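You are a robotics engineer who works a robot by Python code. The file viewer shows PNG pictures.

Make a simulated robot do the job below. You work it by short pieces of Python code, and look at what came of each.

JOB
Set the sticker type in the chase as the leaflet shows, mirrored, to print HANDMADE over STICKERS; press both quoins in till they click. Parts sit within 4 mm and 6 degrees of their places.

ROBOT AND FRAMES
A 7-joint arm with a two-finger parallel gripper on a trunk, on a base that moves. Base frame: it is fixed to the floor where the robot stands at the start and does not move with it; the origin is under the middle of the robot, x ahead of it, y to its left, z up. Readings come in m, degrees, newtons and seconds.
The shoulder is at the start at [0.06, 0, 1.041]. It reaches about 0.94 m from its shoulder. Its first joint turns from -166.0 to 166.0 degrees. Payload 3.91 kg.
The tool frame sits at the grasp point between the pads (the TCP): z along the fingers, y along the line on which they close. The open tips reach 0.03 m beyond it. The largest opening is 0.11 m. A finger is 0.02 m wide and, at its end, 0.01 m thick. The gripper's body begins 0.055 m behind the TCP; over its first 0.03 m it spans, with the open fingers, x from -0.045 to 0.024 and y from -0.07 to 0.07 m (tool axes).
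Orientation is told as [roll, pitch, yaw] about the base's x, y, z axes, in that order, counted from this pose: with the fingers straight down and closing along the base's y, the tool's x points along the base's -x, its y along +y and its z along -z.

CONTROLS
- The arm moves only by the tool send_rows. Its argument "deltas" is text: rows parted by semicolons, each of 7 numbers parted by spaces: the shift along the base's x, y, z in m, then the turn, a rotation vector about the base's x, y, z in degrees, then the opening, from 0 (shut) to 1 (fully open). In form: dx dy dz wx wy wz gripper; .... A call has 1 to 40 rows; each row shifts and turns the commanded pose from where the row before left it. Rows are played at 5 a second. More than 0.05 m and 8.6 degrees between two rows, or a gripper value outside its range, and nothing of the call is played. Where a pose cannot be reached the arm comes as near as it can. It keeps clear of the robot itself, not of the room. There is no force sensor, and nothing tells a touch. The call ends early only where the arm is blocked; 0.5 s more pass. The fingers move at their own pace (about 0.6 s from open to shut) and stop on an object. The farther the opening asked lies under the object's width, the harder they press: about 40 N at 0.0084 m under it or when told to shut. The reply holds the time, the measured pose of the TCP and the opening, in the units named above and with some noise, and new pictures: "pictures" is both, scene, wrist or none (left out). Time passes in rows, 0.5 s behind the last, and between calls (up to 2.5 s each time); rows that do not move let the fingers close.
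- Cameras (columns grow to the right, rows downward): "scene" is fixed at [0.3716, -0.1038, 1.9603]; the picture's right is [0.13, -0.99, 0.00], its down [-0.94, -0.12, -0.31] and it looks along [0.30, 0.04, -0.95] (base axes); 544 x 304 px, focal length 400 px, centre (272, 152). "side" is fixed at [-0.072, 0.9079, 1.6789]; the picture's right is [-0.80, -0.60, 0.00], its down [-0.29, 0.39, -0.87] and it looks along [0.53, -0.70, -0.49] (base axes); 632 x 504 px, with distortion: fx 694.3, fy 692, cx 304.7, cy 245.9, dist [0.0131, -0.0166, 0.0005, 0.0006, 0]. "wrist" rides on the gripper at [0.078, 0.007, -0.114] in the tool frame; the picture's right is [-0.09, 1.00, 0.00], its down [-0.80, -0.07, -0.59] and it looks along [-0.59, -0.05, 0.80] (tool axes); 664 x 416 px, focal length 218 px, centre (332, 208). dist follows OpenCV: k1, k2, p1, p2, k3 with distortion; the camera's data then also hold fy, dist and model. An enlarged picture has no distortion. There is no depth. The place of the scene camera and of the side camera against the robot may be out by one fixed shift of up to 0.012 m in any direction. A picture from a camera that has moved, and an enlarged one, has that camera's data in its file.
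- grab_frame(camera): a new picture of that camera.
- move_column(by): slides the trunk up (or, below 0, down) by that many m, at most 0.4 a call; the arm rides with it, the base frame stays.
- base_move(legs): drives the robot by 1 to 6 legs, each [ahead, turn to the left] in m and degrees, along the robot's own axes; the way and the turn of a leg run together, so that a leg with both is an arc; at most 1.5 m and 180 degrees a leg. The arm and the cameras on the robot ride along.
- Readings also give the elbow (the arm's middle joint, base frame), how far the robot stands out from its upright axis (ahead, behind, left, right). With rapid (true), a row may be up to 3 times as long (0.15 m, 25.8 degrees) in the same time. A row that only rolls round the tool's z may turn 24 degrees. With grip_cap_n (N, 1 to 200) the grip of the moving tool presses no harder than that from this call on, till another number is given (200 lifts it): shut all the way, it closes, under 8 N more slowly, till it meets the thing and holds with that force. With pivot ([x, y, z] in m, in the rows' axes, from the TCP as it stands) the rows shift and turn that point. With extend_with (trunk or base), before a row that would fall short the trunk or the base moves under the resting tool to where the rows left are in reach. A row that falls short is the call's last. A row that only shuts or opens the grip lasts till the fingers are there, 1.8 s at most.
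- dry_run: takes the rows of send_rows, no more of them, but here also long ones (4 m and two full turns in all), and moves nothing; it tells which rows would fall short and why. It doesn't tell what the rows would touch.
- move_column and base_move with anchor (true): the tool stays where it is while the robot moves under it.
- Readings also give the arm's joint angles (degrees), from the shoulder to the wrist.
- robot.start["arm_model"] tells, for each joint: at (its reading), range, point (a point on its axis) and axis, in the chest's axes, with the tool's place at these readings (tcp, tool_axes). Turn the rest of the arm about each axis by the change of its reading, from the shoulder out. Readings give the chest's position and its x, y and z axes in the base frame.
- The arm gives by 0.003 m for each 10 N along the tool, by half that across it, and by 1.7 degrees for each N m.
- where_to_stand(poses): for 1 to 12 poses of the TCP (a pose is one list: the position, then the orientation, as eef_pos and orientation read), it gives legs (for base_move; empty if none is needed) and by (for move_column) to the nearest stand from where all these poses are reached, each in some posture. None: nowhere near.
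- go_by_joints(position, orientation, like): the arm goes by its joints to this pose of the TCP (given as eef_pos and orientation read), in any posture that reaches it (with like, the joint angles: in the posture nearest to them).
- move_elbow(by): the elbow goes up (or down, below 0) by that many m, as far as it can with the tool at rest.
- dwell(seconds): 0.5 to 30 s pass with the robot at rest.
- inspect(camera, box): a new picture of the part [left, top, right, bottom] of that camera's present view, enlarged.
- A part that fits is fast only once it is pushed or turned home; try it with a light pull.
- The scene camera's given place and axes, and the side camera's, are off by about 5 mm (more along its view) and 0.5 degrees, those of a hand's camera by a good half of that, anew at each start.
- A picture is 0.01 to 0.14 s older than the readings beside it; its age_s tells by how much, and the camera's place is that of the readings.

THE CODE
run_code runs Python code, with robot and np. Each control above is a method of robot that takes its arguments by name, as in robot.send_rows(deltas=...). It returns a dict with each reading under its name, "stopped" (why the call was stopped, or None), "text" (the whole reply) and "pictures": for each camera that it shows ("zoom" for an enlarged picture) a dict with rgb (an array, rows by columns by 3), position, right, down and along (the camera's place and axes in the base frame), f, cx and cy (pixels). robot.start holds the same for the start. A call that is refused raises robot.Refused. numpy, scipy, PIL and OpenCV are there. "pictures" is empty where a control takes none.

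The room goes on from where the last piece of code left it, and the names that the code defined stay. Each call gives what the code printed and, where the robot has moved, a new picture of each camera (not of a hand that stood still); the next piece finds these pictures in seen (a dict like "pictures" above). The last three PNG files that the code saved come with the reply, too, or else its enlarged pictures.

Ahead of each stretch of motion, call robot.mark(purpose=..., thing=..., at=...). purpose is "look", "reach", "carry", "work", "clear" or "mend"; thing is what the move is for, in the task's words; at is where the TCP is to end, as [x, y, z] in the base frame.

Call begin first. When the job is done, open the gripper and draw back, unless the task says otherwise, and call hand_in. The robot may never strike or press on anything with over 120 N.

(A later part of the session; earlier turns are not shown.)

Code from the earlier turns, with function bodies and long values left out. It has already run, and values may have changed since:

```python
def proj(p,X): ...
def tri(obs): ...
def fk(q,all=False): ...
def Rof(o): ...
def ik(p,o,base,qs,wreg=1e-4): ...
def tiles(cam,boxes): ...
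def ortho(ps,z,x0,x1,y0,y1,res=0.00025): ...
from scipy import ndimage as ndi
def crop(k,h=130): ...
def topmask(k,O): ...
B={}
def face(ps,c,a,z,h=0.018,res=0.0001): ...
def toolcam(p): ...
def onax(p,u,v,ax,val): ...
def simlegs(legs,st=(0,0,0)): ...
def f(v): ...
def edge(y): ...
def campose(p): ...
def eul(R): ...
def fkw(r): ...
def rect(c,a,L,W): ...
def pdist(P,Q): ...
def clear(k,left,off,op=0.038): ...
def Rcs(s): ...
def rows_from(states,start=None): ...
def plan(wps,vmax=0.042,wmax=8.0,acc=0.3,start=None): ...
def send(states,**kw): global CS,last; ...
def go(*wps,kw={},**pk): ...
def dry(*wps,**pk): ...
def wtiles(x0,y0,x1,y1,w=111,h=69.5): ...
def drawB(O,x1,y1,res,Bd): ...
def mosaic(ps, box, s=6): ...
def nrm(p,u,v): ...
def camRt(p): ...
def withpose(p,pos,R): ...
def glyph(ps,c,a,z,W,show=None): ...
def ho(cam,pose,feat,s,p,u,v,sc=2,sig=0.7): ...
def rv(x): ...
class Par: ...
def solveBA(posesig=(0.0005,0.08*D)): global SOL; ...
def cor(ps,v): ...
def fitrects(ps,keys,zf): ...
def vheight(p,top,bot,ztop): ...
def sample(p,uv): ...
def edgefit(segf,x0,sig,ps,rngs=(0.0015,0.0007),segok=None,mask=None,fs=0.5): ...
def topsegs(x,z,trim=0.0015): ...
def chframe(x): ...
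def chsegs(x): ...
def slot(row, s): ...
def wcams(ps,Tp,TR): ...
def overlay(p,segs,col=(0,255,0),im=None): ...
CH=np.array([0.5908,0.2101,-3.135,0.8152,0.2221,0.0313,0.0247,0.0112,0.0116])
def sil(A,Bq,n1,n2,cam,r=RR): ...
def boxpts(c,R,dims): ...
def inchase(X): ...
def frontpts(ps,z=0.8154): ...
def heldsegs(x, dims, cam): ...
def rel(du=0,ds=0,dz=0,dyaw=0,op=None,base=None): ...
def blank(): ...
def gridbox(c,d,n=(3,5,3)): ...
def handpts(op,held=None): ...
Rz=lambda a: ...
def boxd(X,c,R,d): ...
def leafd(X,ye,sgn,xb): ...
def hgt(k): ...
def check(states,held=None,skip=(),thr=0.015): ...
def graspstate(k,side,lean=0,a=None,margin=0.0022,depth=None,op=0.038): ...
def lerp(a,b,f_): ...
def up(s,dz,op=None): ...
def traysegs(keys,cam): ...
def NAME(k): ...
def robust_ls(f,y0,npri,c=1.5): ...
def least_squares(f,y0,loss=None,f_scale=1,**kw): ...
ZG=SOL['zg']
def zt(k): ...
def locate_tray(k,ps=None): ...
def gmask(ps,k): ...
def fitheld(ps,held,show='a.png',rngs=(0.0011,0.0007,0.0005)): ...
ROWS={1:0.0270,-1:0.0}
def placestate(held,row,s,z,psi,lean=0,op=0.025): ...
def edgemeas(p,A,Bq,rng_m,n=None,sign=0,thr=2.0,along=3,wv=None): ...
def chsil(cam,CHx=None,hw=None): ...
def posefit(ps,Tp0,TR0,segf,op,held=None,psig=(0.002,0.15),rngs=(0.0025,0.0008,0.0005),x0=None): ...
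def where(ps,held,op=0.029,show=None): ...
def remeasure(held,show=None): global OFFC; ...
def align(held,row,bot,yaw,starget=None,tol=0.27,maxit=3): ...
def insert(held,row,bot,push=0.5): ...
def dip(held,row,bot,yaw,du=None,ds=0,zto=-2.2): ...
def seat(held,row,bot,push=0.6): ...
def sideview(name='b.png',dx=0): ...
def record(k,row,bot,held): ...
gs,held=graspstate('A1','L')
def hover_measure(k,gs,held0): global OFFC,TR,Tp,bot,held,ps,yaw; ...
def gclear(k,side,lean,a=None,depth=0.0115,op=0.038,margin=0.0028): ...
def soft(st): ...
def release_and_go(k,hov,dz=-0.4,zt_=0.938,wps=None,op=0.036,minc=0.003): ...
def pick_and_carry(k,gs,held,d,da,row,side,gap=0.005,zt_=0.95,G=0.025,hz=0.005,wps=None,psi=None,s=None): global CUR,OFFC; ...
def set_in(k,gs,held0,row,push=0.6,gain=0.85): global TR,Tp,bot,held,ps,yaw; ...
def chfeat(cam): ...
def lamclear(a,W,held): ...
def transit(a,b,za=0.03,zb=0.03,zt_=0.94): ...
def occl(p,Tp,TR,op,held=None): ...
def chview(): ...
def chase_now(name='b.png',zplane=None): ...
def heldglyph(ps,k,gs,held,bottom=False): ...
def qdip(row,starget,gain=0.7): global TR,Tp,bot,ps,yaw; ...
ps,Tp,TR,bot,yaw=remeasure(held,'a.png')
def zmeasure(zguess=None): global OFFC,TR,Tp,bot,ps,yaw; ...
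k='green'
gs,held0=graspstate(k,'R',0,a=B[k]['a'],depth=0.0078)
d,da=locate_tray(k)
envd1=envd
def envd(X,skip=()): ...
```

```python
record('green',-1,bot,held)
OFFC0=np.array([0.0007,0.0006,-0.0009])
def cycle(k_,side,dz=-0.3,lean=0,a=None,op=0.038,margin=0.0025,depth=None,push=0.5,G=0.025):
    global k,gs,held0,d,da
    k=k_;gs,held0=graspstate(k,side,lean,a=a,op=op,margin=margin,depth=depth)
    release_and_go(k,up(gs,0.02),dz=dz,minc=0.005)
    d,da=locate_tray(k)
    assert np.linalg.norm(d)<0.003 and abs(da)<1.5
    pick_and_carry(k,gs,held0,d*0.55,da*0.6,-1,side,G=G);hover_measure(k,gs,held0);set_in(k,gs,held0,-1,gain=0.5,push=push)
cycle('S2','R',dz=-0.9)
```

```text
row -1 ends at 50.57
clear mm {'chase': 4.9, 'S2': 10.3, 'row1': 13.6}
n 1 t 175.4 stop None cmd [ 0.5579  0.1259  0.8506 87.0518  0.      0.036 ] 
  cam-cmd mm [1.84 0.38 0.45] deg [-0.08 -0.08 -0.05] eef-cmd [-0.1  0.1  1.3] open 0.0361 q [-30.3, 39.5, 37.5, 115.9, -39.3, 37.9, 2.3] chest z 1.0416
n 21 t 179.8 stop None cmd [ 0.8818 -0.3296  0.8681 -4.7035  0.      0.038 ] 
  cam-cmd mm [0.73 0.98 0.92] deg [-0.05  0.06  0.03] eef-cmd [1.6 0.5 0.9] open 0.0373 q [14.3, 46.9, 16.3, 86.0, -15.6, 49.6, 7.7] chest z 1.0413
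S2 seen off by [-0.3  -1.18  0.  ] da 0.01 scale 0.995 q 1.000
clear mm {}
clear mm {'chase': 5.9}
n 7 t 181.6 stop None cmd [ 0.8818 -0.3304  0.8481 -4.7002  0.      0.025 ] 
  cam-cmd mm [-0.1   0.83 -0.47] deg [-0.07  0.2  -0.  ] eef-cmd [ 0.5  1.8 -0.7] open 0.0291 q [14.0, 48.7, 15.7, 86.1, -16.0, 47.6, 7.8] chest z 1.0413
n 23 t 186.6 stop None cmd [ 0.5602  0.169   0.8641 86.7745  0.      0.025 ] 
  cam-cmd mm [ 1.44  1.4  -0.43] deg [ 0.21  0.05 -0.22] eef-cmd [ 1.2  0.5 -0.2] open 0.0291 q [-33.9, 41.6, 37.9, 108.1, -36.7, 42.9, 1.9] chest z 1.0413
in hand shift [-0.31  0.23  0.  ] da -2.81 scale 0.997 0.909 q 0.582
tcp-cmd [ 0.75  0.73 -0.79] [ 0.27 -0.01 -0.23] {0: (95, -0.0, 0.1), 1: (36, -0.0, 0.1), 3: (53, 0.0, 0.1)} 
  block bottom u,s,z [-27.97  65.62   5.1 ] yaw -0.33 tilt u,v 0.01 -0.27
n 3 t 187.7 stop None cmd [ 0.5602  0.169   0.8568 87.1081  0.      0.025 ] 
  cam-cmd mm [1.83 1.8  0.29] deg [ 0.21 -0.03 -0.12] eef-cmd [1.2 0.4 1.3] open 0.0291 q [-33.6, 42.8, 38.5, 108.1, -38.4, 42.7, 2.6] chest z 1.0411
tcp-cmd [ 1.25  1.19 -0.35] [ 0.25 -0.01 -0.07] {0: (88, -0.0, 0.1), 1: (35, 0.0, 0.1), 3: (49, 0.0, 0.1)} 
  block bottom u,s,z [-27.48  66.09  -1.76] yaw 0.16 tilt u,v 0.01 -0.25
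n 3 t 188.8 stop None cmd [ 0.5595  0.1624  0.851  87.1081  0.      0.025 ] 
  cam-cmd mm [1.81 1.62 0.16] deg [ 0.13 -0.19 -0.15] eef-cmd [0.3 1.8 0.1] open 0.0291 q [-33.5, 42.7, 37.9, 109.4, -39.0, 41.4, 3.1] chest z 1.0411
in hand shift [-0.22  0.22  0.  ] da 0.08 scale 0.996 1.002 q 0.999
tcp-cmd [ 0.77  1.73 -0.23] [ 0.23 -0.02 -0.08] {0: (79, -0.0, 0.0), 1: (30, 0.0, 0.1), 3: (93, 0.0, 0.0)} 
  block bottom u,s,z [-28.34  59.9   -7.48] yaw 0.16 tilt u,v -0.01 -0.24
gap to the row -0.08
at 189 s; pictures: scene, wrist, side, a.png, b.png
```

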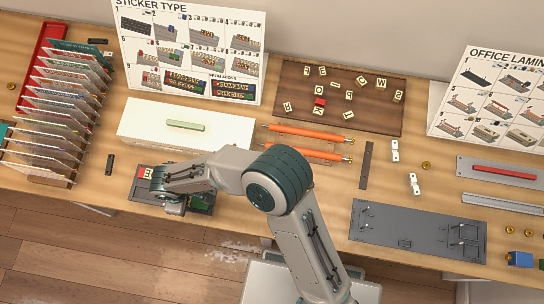

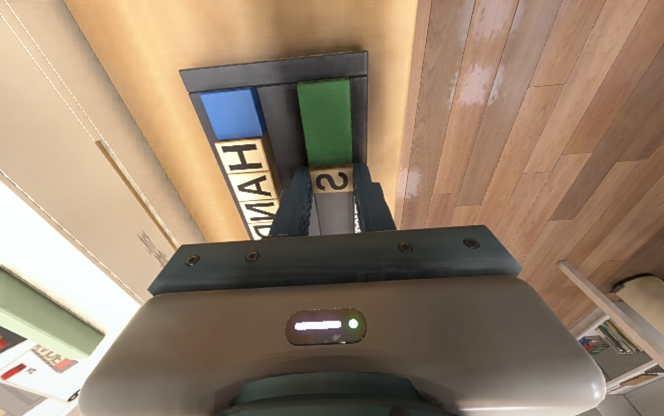

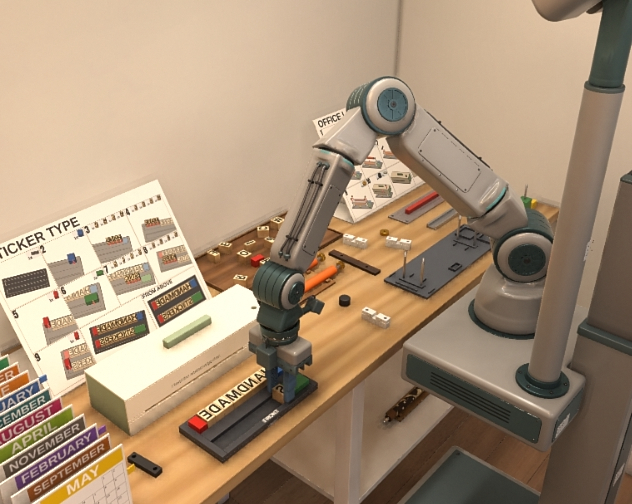

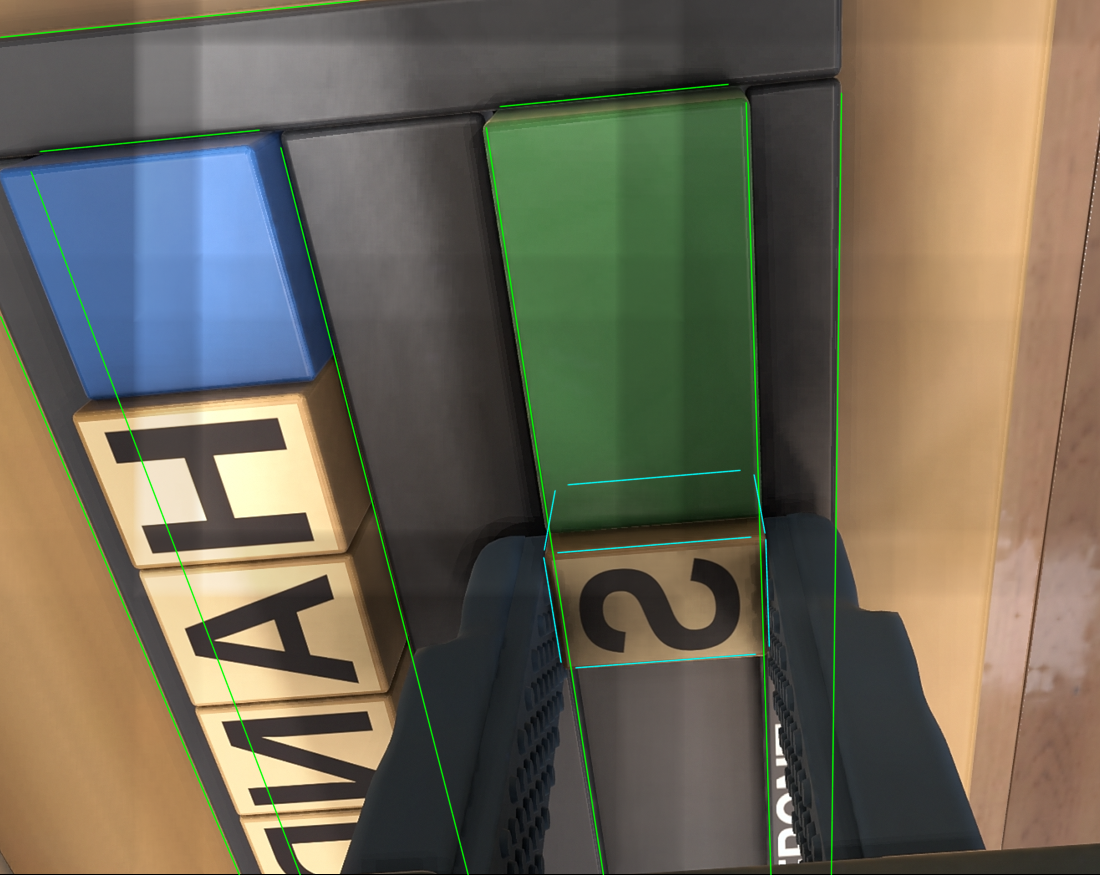

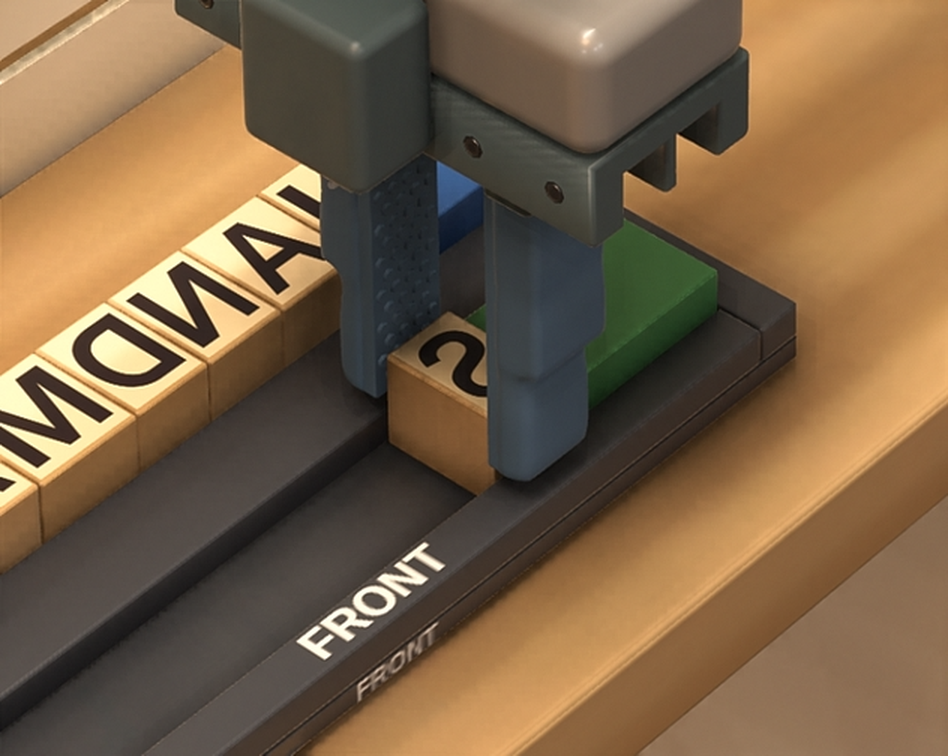

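```python
def gmask(ps,k):
    im=face(ps,B[k]['c'],B[k]['a'],ZG,0.02,0.0001).astype(np.float32);g=im[...,1]
    box=np.zeros(g.shape,bool);w_=int(B[k]['W']/2/1e-4)-10;box[200-135:200+135,200-w_:200+w_]=True
    bg=ndi.gaussian_filter(ndi.grey_closing(g,size=(75,75)),8);q=g/np.maximum(bg,1);lo=np.percentile(q[box],8);dk=q<lo+0.3*(1-lo)
    lab,n=ndi.label(ndi.binary_opening(dk,iterations=2));cnt=np.bincount(lab[box],minlength=n+1);cnt[0]=0;dk=lab==np.argmax(cnt)
    near=ndi.binary_dilation(dk,iterations=4);ring=ndi.binary_dilation(dk,iterations=7)&~near
    lo=np.median(g[dk]);hl=ndi.gaussian_filter(g*ring,12)/np.maximum(ndi.gaussian_filter(ring.astype(np.float32),12),1e-3)
    return (near&(g<(lo+hl)/2)).astype(np.float32)
heldglyph(ps,k,gs,held0)
record('S2',-1,bot,held)
OFFC0=np.array([0.0004,0.0005,-0.0007])
cycle('T','L',dz=-0.5)
```

```text
in hand shift [-0.22  0.22  0.  ] da 0.09 scale 0.996 1.002 q 0.999
row -1 ends at 69.31
clear mm {'chase': 4.8, 'T': 10.3, 'row1': 14.0}
n 1 t 189.3 stop None cmd [ 0.5595  0.1624  0.8505 87.1081  0.      0.036 ] 
  cam-cmd mm [1.76 1.63 0.42] deg [ 0.19 -0.13 -0.12] eef-cmd [0.2 1.8 0.4] open 0.0361 q [-33.4, 42.7, 37.9, 109.4, -39.0, 41.3, 3.0] chest z 1.0411
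n 21 t 194.1 stop None cmd [ 0.8784 -0.2723  0.8681 29.096   0.      0.038 ] 
  cam-cmd mm [0.82 0.38 1.52] deg [0.09 0.02 0.17] eef-cmd [ 0.8 -0.7  1.6] open 0.0374 q [14.1, 47.1, 24.2, 88.1, -22.9, 50.0, -15.4] chest z 1.0405
T seen off by [-0.38 -0.31  0.  ] da 0.04 scale 0.996 q 1.000
clear mm {}
clear mm {'chase': 5.7}
n 7 t 195.8 stop None cmd [ 0.8784 -0.2727  0.8481 29.1196  0.      0.025 ] 
  cam-cmd mm [ 1.3   1.01 -0.8 ] deg [0.07 0.1  0.06] eef-cmd [ 1.3  0.4 -0.4] open 0.029 q [14.3, 49.4, 24.4, 88.2, -24.8, 48.1, -14.1] chest z 1.0417
n 25 t 201.2 stop None cmd [  0.5615   0.1878   0.8639 -93.2255   0.       0.025 ] 
  cam-cmd mm [-0.85  2.27  1.14] deg [-0.08  0.12 -0.01] eef-cmd [0.7 0.3 2.3] open 0.029 q [-61.0, 37.1, 3.5, 104.5, -3.3, 38.5, 155.2] chest z 1.0415
in hand shift [-0.52  0.06  0.  ] da 0.12 scale 1.008 1.008 q 0.999
tcp-cmd [0.21 0.4  0.44] [-0.09  0.12  0.05] {0: (112, -0.0, 0.0), 1: (56, 0.0, 0.0), 4: (5, 0.5, 0.5), 5: (5, 0.1, 0.1), 6: (5, -0.4, 0.4), 7: (5, 0.4, 0.4), 8: (10, -0.6, 0.6), 9: (5, 0.7, 0.7)} 
  block bottom u,s,z [-28.27  83.54   6.15] yaw -0.05 tilt u,v 0.11 0.10
n 3 t 202.1 stop None cmd [  0.5617   0.1878   0.8556 -93.2255   0.       0.025 ] 
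  cam-cmd mm [-0.75  2.07  0.05] deg [-0.05  0.16 -0.07] eef-cmd [-0.6  1.   1.5] open 0.029 q [-61.2, 38.2, 3.3, 104.5, -3.3, 37.4, 155.3] chest z 1.0415
tcp-cmd [ 0.15  1.22 -0.49] [-0.1   0.11  0.08] {0: (94, -0.0, 0.0), 1: (53, -0.0, 0.0), 4: (5, 0.5, 0.5), 5: (5, -0.2, 0.2), 6: (5, -0.6, 0.6), 7: (5, 0.7, 0.7), 8: (10, -0.5, 0.5), 9: (5, 0.8, 0.8)} 
  block bottom u,s,z [-28.23  84.35  -3.13] yaw -0.02 tilt u,v 0.10 0.11
n 3 t 203.0 stop None cmd [  0.5615   0.1822   0.8511 -93.2255   0.       0.025 ] 
  cam-cmd mm [-0.89  2.82 -1.9 ] deg [0.19 0.18 0.05] eef-cmd [0.6 1.9 1.3] open 0.029 q [-60.7, 38.2, 3.3, 105.6, -3.2, 36.1, 154.7] chest z 1.0415
in hand shift [-0.52  0.06  0.  ] da 0.13 scale 1.009 1.008 q 0.999
tcp-cmd [ 0.72  1.31 -0.85] [0.07 0.01 0.12] {0: (87, -0.0, 0.1), 1: (51, 0.0, 0.0), 4: (5, 0.4, 0.4), 5: (5, -0.4, 0.4), 6: (5, -0.6, 0.6), 7: (5, 0.5, 0.5), 8: (5, -1.0, 1.0), 9: (10, 0.5, 0.5)} 
  block bottom u,s,z [-27.43  79.    -7.97] yaw 0.02 tilt u,v 0.01 -0.07
gap to the row -0.25
at 203 s; pictures: scene, wrist, side, a.png, b.png
```

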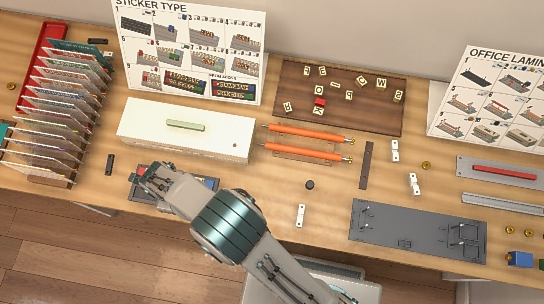

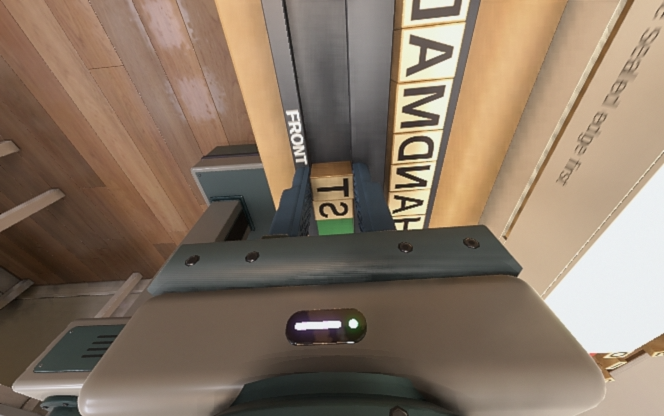

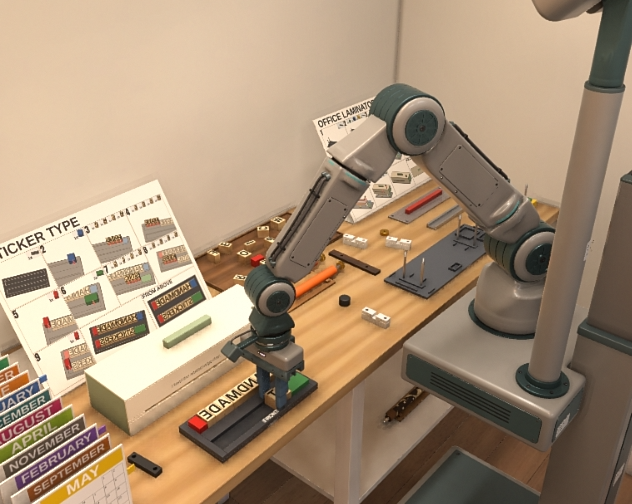

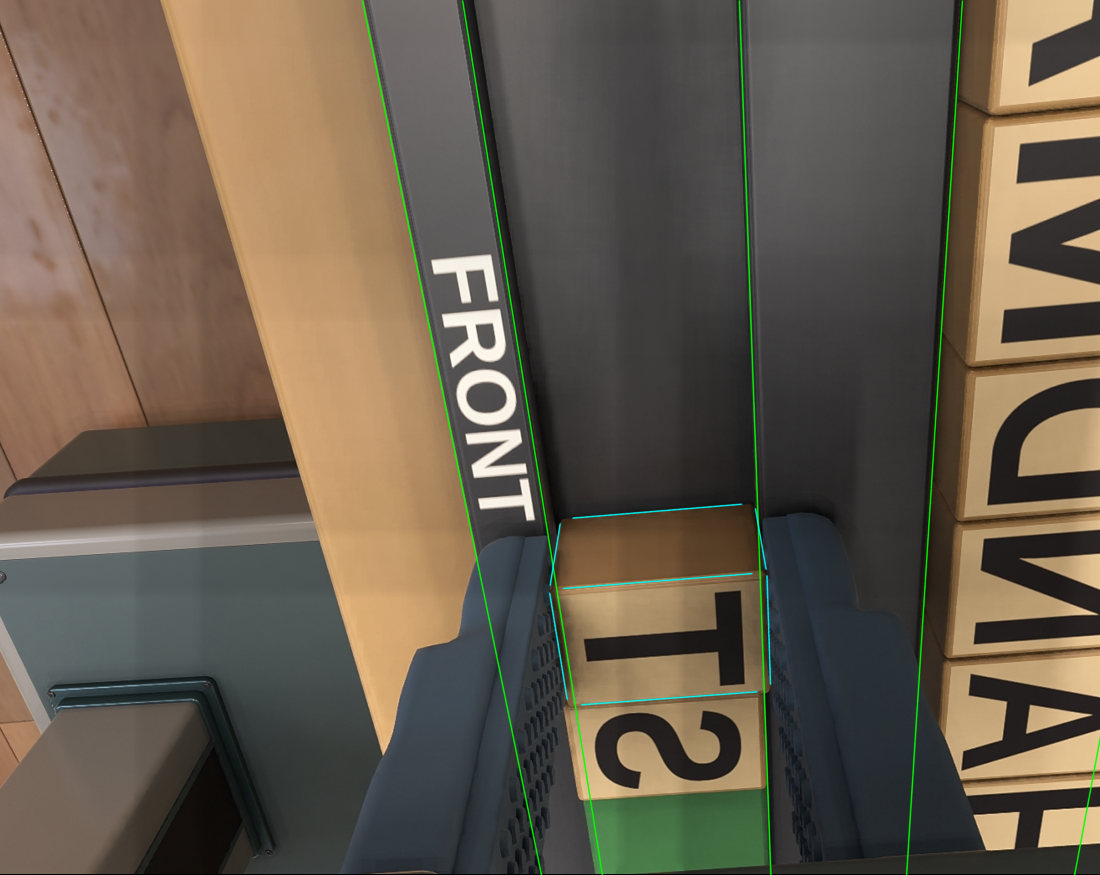

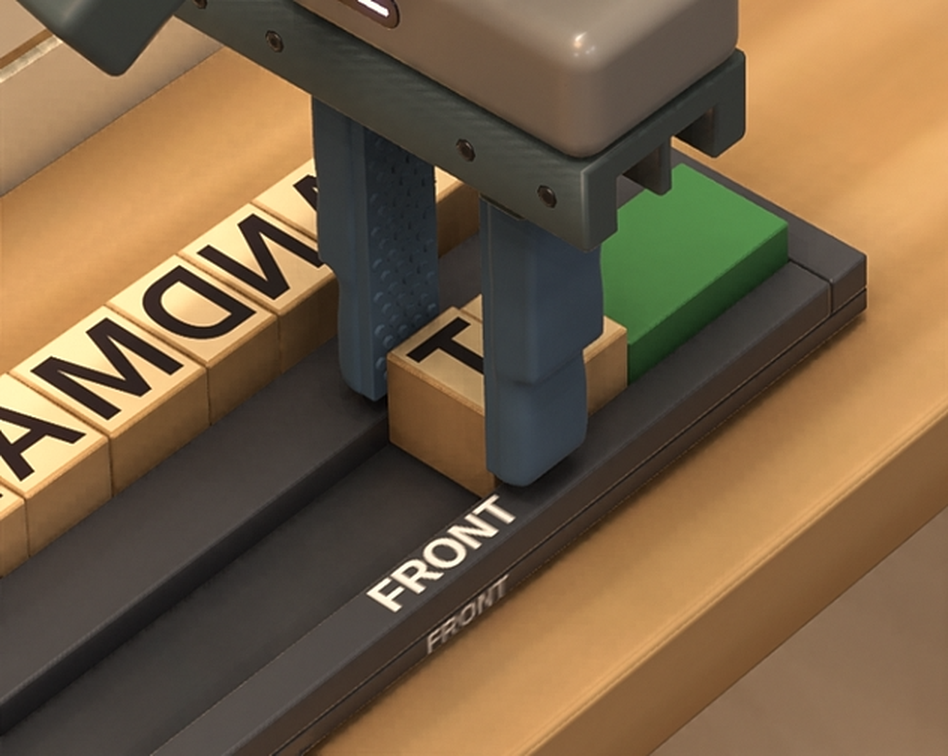

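```python
record('T',-1,bot,held)
cycle('I','L',dz=-0.1,op=0.037,margin=0.002)
```

```text
row -1 ends at 88.93
clear mm {'chase': 5.3, 'O': 11.1, 'I': 10.1, 'P': 13.7, 'row1': 13.1}
n 1 t 203.6 stop None cmd [  0.5615   0.1822   0.851  -93.2255   0.       0.036 ] 
  cam-cmd mm [ 0.34  1.15 -2.06] deg [0.06 0.04 0.08] eef-cmd [-0.1  1.6  0.5] open 0.0362 q [-60.8, 38.1, 3.3, 105.8, -3.2, 36.0, 154.8] chest z 1.0415
n 21 t 208.1 stop None cmd [  0.9713  -0.223    0.8681 -12.4105   0.       0.037 ] 
  cam-cmd mm [-0.8   0.94 -0.96] deg [ 0.13 -0.   -0.03] eef-cmd [-0.1  1.  -0.7] open 0.0362 q [2.1, 59.5, 17.9, 60.4, -17.1, 62.4, 23.4] chest z 1.0417
I seen off by [ 0.91 -0.94 -0.  ] da -0.05 scale 1.008 q 1.000
clear mm {'O': 6.6}
clear mm {'chase': 5.7, 'O': 12.2}
n 7 t 209.8 stop None cmd [  0.972   -0.2237   0.8481 -12.438    0.       0.025 ] 
  cam-cmd mm [-0.11  1.16 -1.35] deg [ 0.13 -0.02 -0.09] eef-cmd [-0.   1.6 -0. ] open 0.0288 q [2.7, 61.4, 19.0, 60.4, -18.8, 61.0, 24.2] chest z 1.0413
n 23 t 214.8 stop None cmd [  0.5626   0.2069   0.8639 -93.2255   0.       0.025 ] 
  cam-cmd mm [-0.66  2.2   0.74] deg [-0.22  0.16  0.02] eef-cmd [1.2 1.  0.4] open 0.0288 q [-60.4, 39.1, 5.6, 100.7, -5.4, 40.6, 157.8] chest z 1.0406
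in hand shift [-0.83  0.07  0.  ] da 0.27 scale 1.011 1.021 q 1.000
tcp-cmd [ 0.8   0.18 -0.26] [-0.14  0.02  0.06] {0: (114, -0.0, 0.1), 1: (56, -0.0, 0.0), 8: (5, -0.4, 0.4), 9: (5, 0.5, 0.5)} 
  block bottom u,s,z [-27.59  99.19   5.46] yaw -0.04 tilt u,v 0.01 0.15
n 3 t 215.8 stop None cmd [  0.5624   0.2069   0.8562 -93.2255   0.       0.025 ] 
  cam-cmd mm [ 0.39  0.32 -1.81] deg [-0.16  0.08 -0.  ] eef-cmd [1.6 0.9 0.8] open 0.0288 q [-60.5, 40.0, 5.5, 100.8, -5.5, 39.5, 157.8] chest z 1.0406
tcp-cmd [ 1.12  0.1  -1.51] [-0.14  0.04  0.06] {0: (98, 0.0, 0.1), 1: (53, -0.0, 0.0), 8: (5, -0.6, 0.6), 9: (5, 0.6, 0.6)} 
  block bottom u,s,z [-27.48  99.13  -3.45] yaw -0.04 tilt u,v 0.03 0.14
n 3 t 216.7 stop None cmd [  0.5618   0.2027   0.8521 -93.2255   0.       0.025 ] 
  cam-cmd mm [-0.87  2.71 -0.42] deg [-0.06 -0.03 -0.04] eef-cmd [1.1 0.7 0.3] open 0.0288 q [-60.6, 40.0, 5.3, 101.8, -5.5, 38.5, 157.8] chest z 1.0406
in hand shift [-0.83  0.08  0.  ] da 0.24 scale 1.010 1.022 q 1.000
tcp-cmd [ 0.69  0.53 -1.5 ] [-0.11  0.04  0.06] {0: (86, 0.0, 0.0), 1: (51, -0.0, 0.0), 8: (5, -0.6, 0.6), 9: (5, 0.6, 0.6)} 
  block bottom u,s,z [-28.29  95.36  -7.6 ] yaw -0.04 tilt u,v 0.03 0.11
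gap to the row -0.07
at 217 s; pictures: scene, wrist, side, a.png, b.png
```

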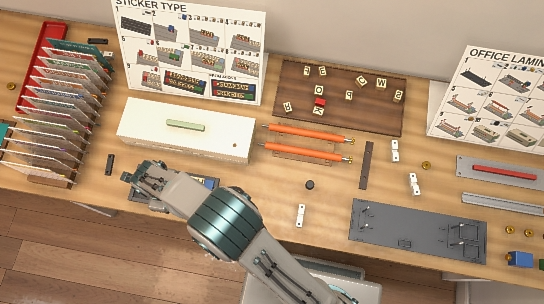

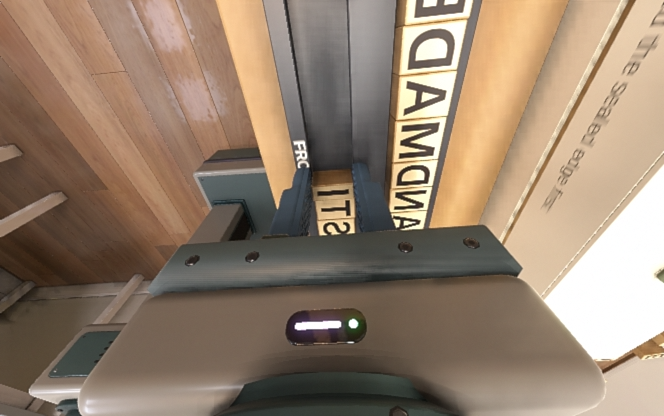

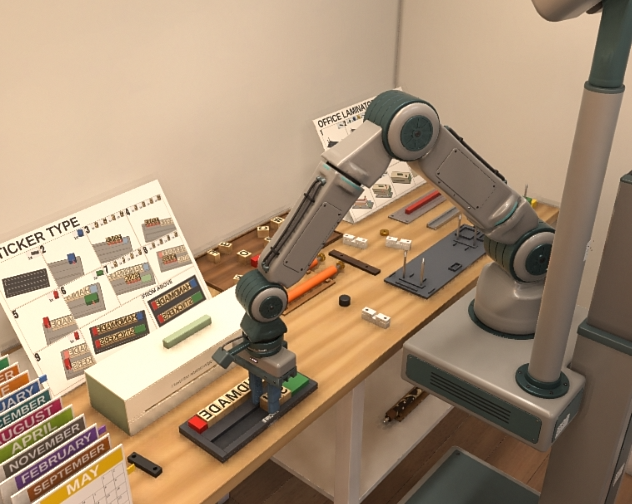

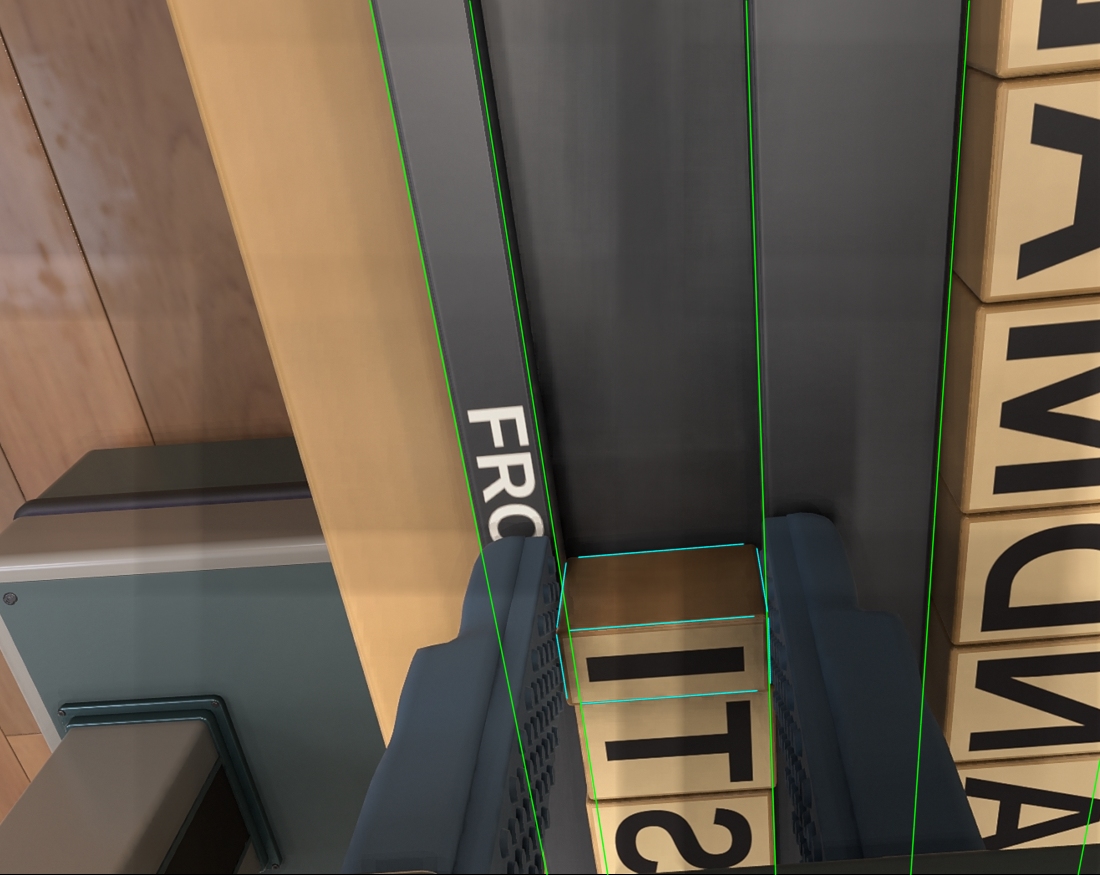

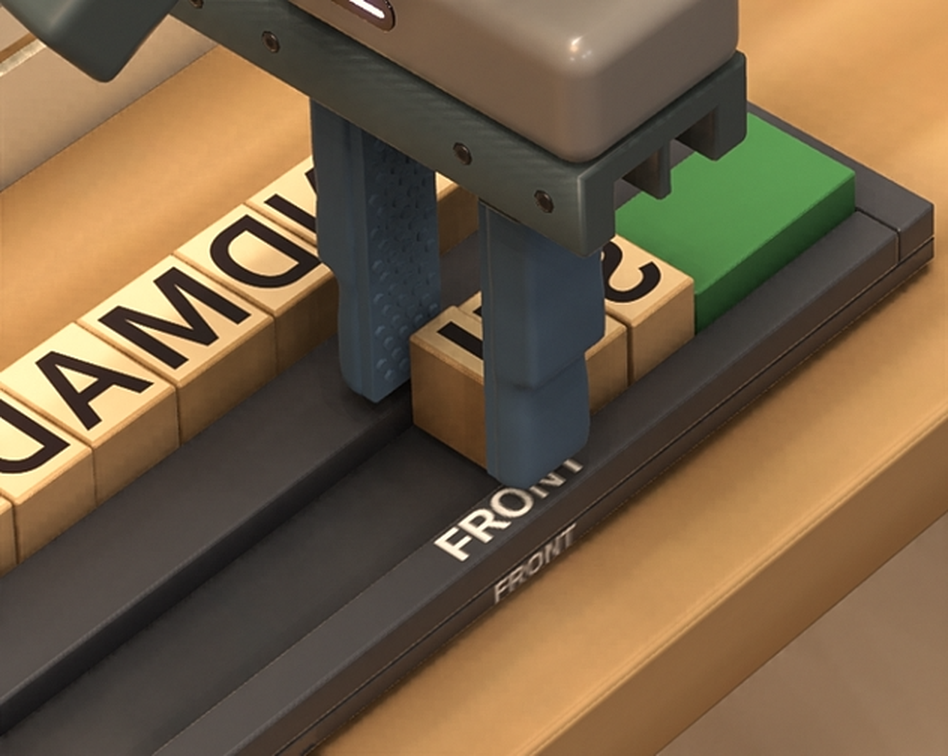

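```python
record('I',-1,bot,held)
OFFC0=np.array([0.0008,0.0006,-0.0008])
cycle('C','R',dz=-0.9,lean=8,depth=0.011,margin=0.0025)
```

```text
row -1 ends at 101.86
clear mm {'wall': 14.4, 'chase': 5.5, 'C': 9.8, 'row1': 13.9}
n 1 t 217.3 stop None cmd [  0.5618   0.2027   0.8512 -93.2255   0.       0.036 ] 
  cam-cmd mm [-1.    2.98  0.26] deg [-0.12 -0.03  0.01] eef-cmd [0.9 1.  1. ] open 0.0361 q [-60.6, 40.0, 5.3, 101.7, -5.6, 38.5, 157.8] chest z 1.0406
n 24 t 222.3 stop None cmd [  1.0011  -0.304    0.8687 -46.7209   8.       0.038 ] 
  cam-cmd mm [-2.19 -0.42 -0.01] deg [-0.2  -0.1   0.06] eef-cmd [-0.3  0.2  1.2] open 0.0368 q [3.0, 60.6, 9.6, 56.5, -16.4, 58.4, 51.7] chest z 1.041
C seen off by [0.49 0.31 0.  ] da -0.07 scale 0.994 q 0.999
clear mm {}
clear mm {'wall': 13.9, 'chase': 5.8}
n 7 t 224.0 stop None cmd [  1.0016  -0.304    0.8487 -46.761    8.       0.025 ] 
  cam-cmd mm [ 0.23 -0.07 -0.13] deg [-0.07 -0.05  0.09] eef-cmd [ 1.2 -0.5 -0. ] open 0.0294 q [2.9, 62.6, 9.3, 56.0, -16.4, 56.8, 51.8] chest z 1.041
n 27 t 229.6 stop None cmd [ 0.5628  0.2175  0.8646 86.7745  8.      0.025 ] 
  cam-cmd mm [ 1.    1.73 -0.42] deg [ 0.08 -0.02 -0.12] eef-cmd [-0.4  2.3  0.4] open 0.0294 q [-34.3, 44.8, 40.5, 104.3, -40.5, 38.0, 5.0] chest z 1.041
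in hand shift [-0.99 -0.18  0.14] da 0.86 scale 1.010 1.008 q 0.999
tcp-cmd [ 0.04  1.56 -1.02] [ 0.12  0.04 -0.11] {0: (117, 0.0, 0.0), 1: (53, -0.0, 0.1), 4: (5, -0.4, 0.4), 5: (5, 0.2, 0.2), 6: (5, -0.8, 0.8), 7: (5, 1.2, 1.2)} 
  block bottom u,s,z [-28.84 119.3    4.78] yaw -0.21 tilt u,v 0.04 -0.11
n 3 t 230.5 stop None cmd [ 0.5632  0.2175  0.8576 86.7745  8.      0.025 ] 
  cam-cmd mm [1.45 1.46 0.71] deg [ 0.04 -0.11 -0.19] eef-cmd [0.7 1.4 1.2] open 0.0294 q [-34.5, 45.4, 39.9, 104.3, -41.0, 37.3, 5.2] chest z 1.041
tcp-cmd [ 0.84  0.93 -0.53] [ 0.12  0.01 -0.1 ] {0: (111, -0.0, 0.1), 1: (50, -0.0, 0.1), 4: (5, -0.1, 0.1), 5: (5, 0.0, 0.1), 6: (5, -1.1, 1.1), 7: (5, 1.1, 1.1)} 
  block bottom u,s,z [-27.57 118.72  -1.71] yaw -0.20 tilt u,v 0.01 -0.12
n 3 t 231.3 stop None cmd [ 0.5625  0.2106  0.8517 86.7745  8.      0.025 ] 
  cam-cmd mm [1.02 1.58 0.27] deg [ 0.27 -0.1  -0.14] eef-cmd [0.3 1.6 0.6] open 0.0294 q [-34.4, 45.1, 39.2, 105.9, -41.7, 35.5, 5.9] chest z 1.041
in hand shift [-1.   -0.19  0.14] da 0.83 scale 1.010 1.008 q 0.999
tcp-cmd [ 0.45  1.87 -0.59] [ 0.38  0.04 -0.14] {0: (43, 0.0, 0.1), 1: (50, 0.0, 0.1), 4: (5, -0.9, 0.9), 5: (5, 0.5, 0.5), 6: (5, -1.0, 1.0), 7: (5, 1.4, 1.4)} 
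  block bottom u,s,z [-28.34 112.91  -7.65] yaw -0.24 tilt u,v 0.06 -0.38
gap to the row 0.62
at 231 s; pictures: scene, wrist, side, a.png, b.png
```

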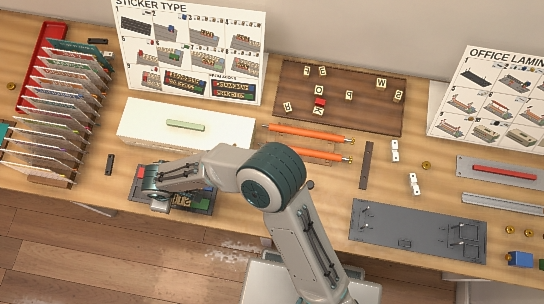

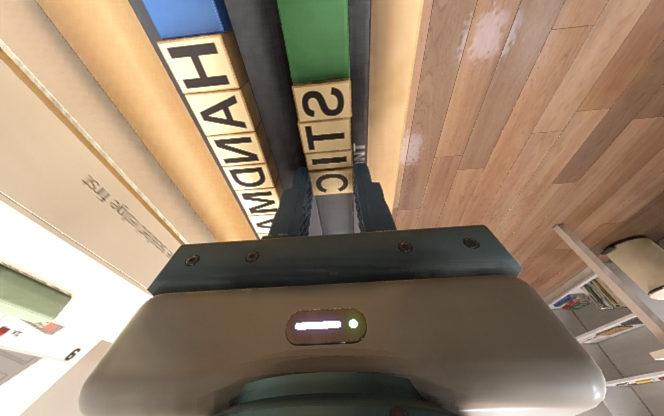

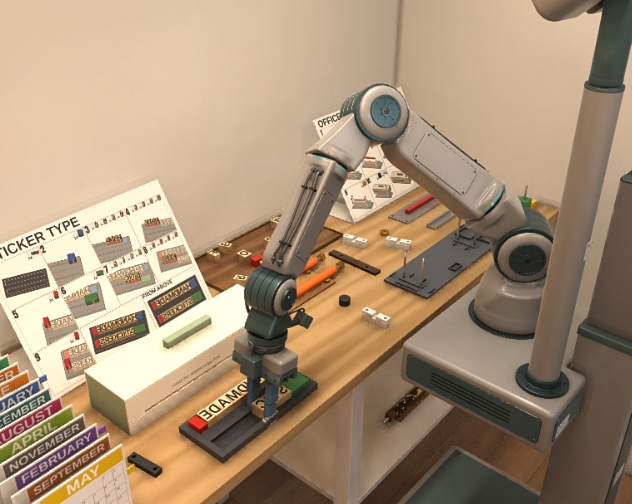

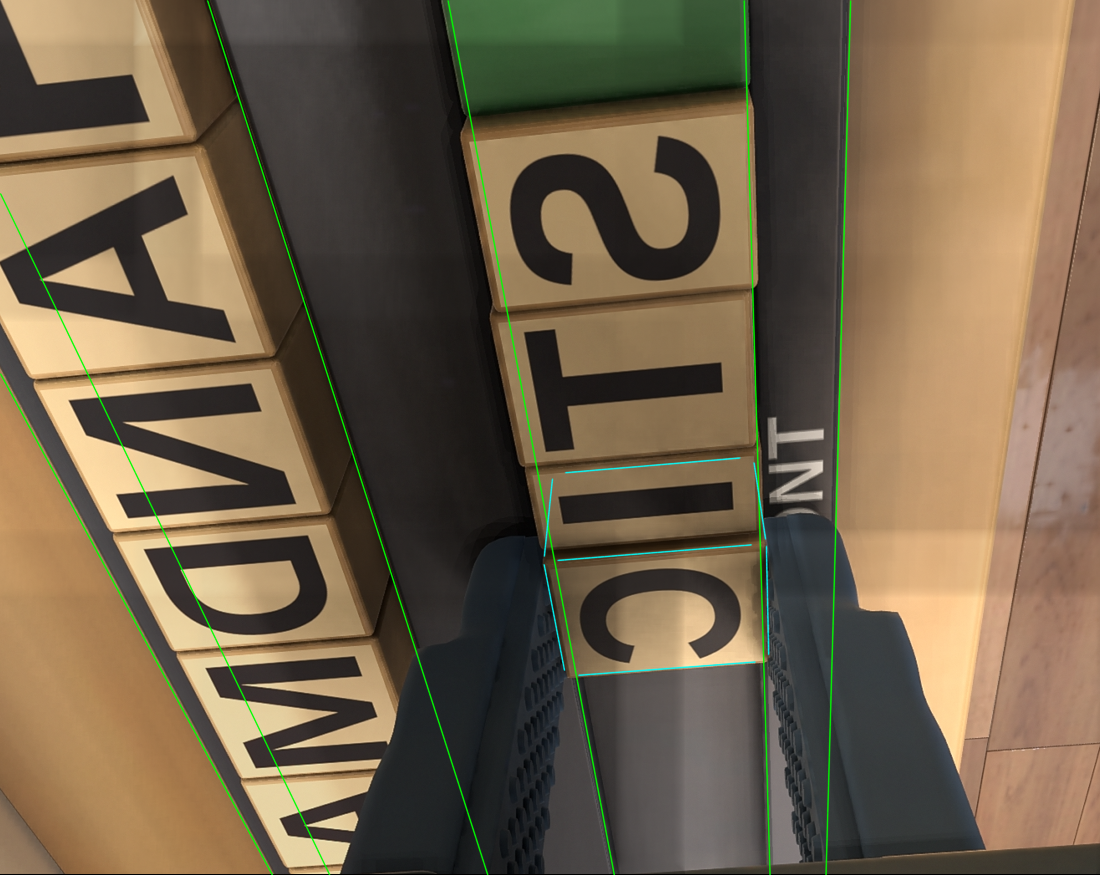

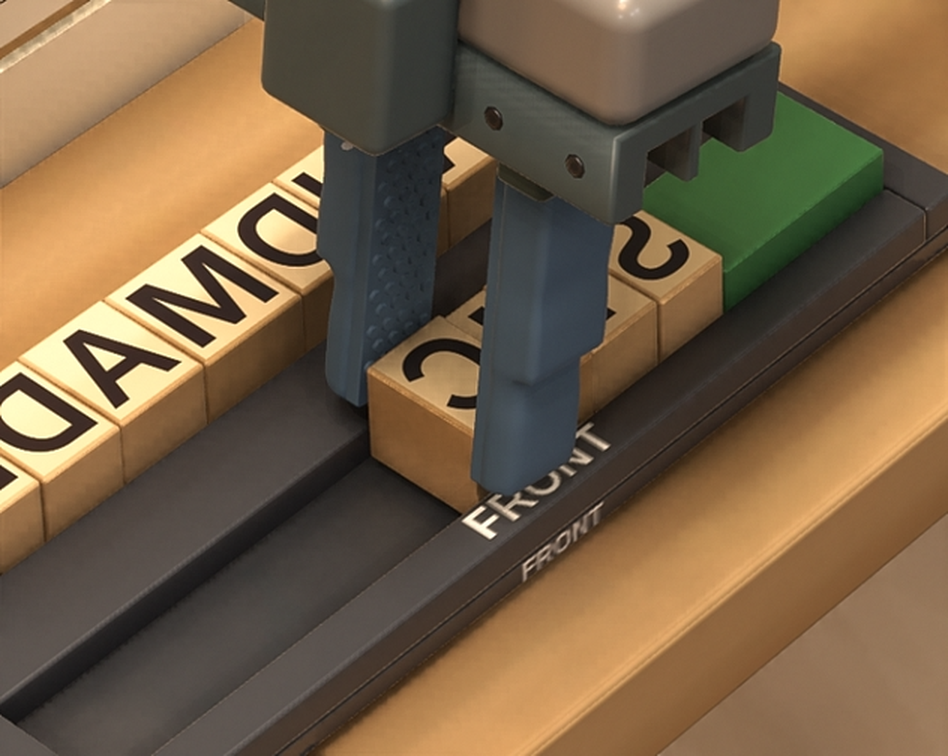

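```python
record('C',-1,bot,held);ROWS[-1]-=0.0003
OFFC0=np.array([0.0007,0.0005,-0.0008])
cycle('K','L',dz=-0.6)
```

```text
row -1 ends at 123.36
clear mm {'chase': 4.3, 'K': 10.3, 'row1': 13.6}
n 1 t 231.9 stop None cmd [ 0.5625  0.2106  0.8511 86.7745  8.      0.036 ] 
  cam-cmd mm [ 0.29  0.13 -0.41] deg [-0.04 -0.19 -0.15] eef-cmd [-0.2  0.6  1.1] open 0.036 q [-34.5, 45.1, 39.0, 105.9, -41.7, 35.9, 5.9] chest z 1.041
n 21 t 236.4 stop None cmd [  0.8809  -0.1794   0.8681 -11.3392   0.       0.038 ] 
  cam-cmd mm [-0.28 -0.48 -0.07] deg [-0.02  0.05 -0.04] eef-cmd [-0.8  1.6  0.8] open 0.0373 q [1.0, 46.8, 18.5, 86.9, -17.7, 49.3, 30.6] chest z 1.0412
K seen off by [ 0.67 -0.53 -0.  ] da -0.04 scale 1.003 q 0.999
clear mm {}
clear mm {'chase': 5.8, 'Q2': 13.1}
n 7 t 238.2 stop None cmd [  0.8815  -0.1799   0.8481 -11.3624   0.       0.025 ] 
  cam-cmd mm [ 0.04 -0.27  0.34] deg [0.04 0.02 0.05] eef-cmd [0.5 1.7 0.2] open 0.0289 q [0.7, 48.8, 17.8, 86.6, -18.1, 47.6, 30.7] chest z 1.0412
n 21 t 242.6 stop None cmd [  0.5642   0.2415   0.864  -93.2255   0.       0.025 ] 
  cam-cmd mm [-1.18  0.81  0.07] deg [-0.11  0.09 -0.27] eef-cmd [ 1.   0.1 -0.2] open 0.0289 q [-63.2, 42.5, 4.3, 93.9, -4.0, 43.8, 158.4] chest z 1.0415
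in hand shift [1.19 0.09 0.  ] da 0.03 scale 1.002 1.002 q 0.999
tcp-cmd [ 0.01 -0.6  -0.79] [-0.02  0.12 -0.2 ] {0: (104, -0.0, 0.1), 1: (46, 0.0, 0.0), 2: (35, -0.0, 0.1), 5: (1, 0.3, 0.3), 6: (1, -0.3, 0.3), 7: (2, 0.5, 0.5)} 
  block bottom u,s,z [-28.71 139.28   5.01] yaw -0.30 tilt u,v 0.12 0.03
n 3 t 243.5 stop None cmd [  0.5645   0.2415   0.8568 -92.9228   0.       0.025 ] 
  cam-cmd mm [ 0.5   1.06 -0.93] deg [ 0.06  0.19 -0.03] eef-cmd [ 0.7  2.3 -1.1] open 0.0289 q [-63.1, 43.4, 4.3, 93.7, -4.1, 43.0, 157.8] chest z 1.0415
tcp-cmd [ 0.69  0.18 -1.65] [-0.05  0.03  0.02] {0: (92, 0.0, 0.1), 1: (43, 0.0, 0.0), 2: (36, -0.0, 0.1)} 
  block bottom u,s,z [-27.65 140.08  -3.06] yaw 0.22 tilt u,v 0.03 0.05
n 3 t 244.5 stop None cmd [  0.5639   0.2352   0.8522 -92.9228   0.       0.025 ] 
  cam-cmd mm [-1.18  0.81  0.97] deg [ 0.13  0.01 -0.05] eef-cmd [0.1 1.9 0.9] open 0.0289 q [-62.9, 42.9, 4.2, 95.2, -4.0, 41.8, 157.6] chest z 1.0414
in hand shift [1.19 0.09 0.  ] da 0.01 scale 1.002 1.002 q 0.999
tcp-cmd [0.18 0.21 0.05] [ 0.13 -0.01  0.02] {0: (87, -0.0, 0.0), 1: (45, 0.0, 0.1)} 
  block bottom u,s,z [-28.39 133.89  -5.91] yaw 0.22 tilt u,v -0.01 -0.13
gap to the row -0.36
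at 244 s; pictures: scene, wrist, side, a.png, b.png
```

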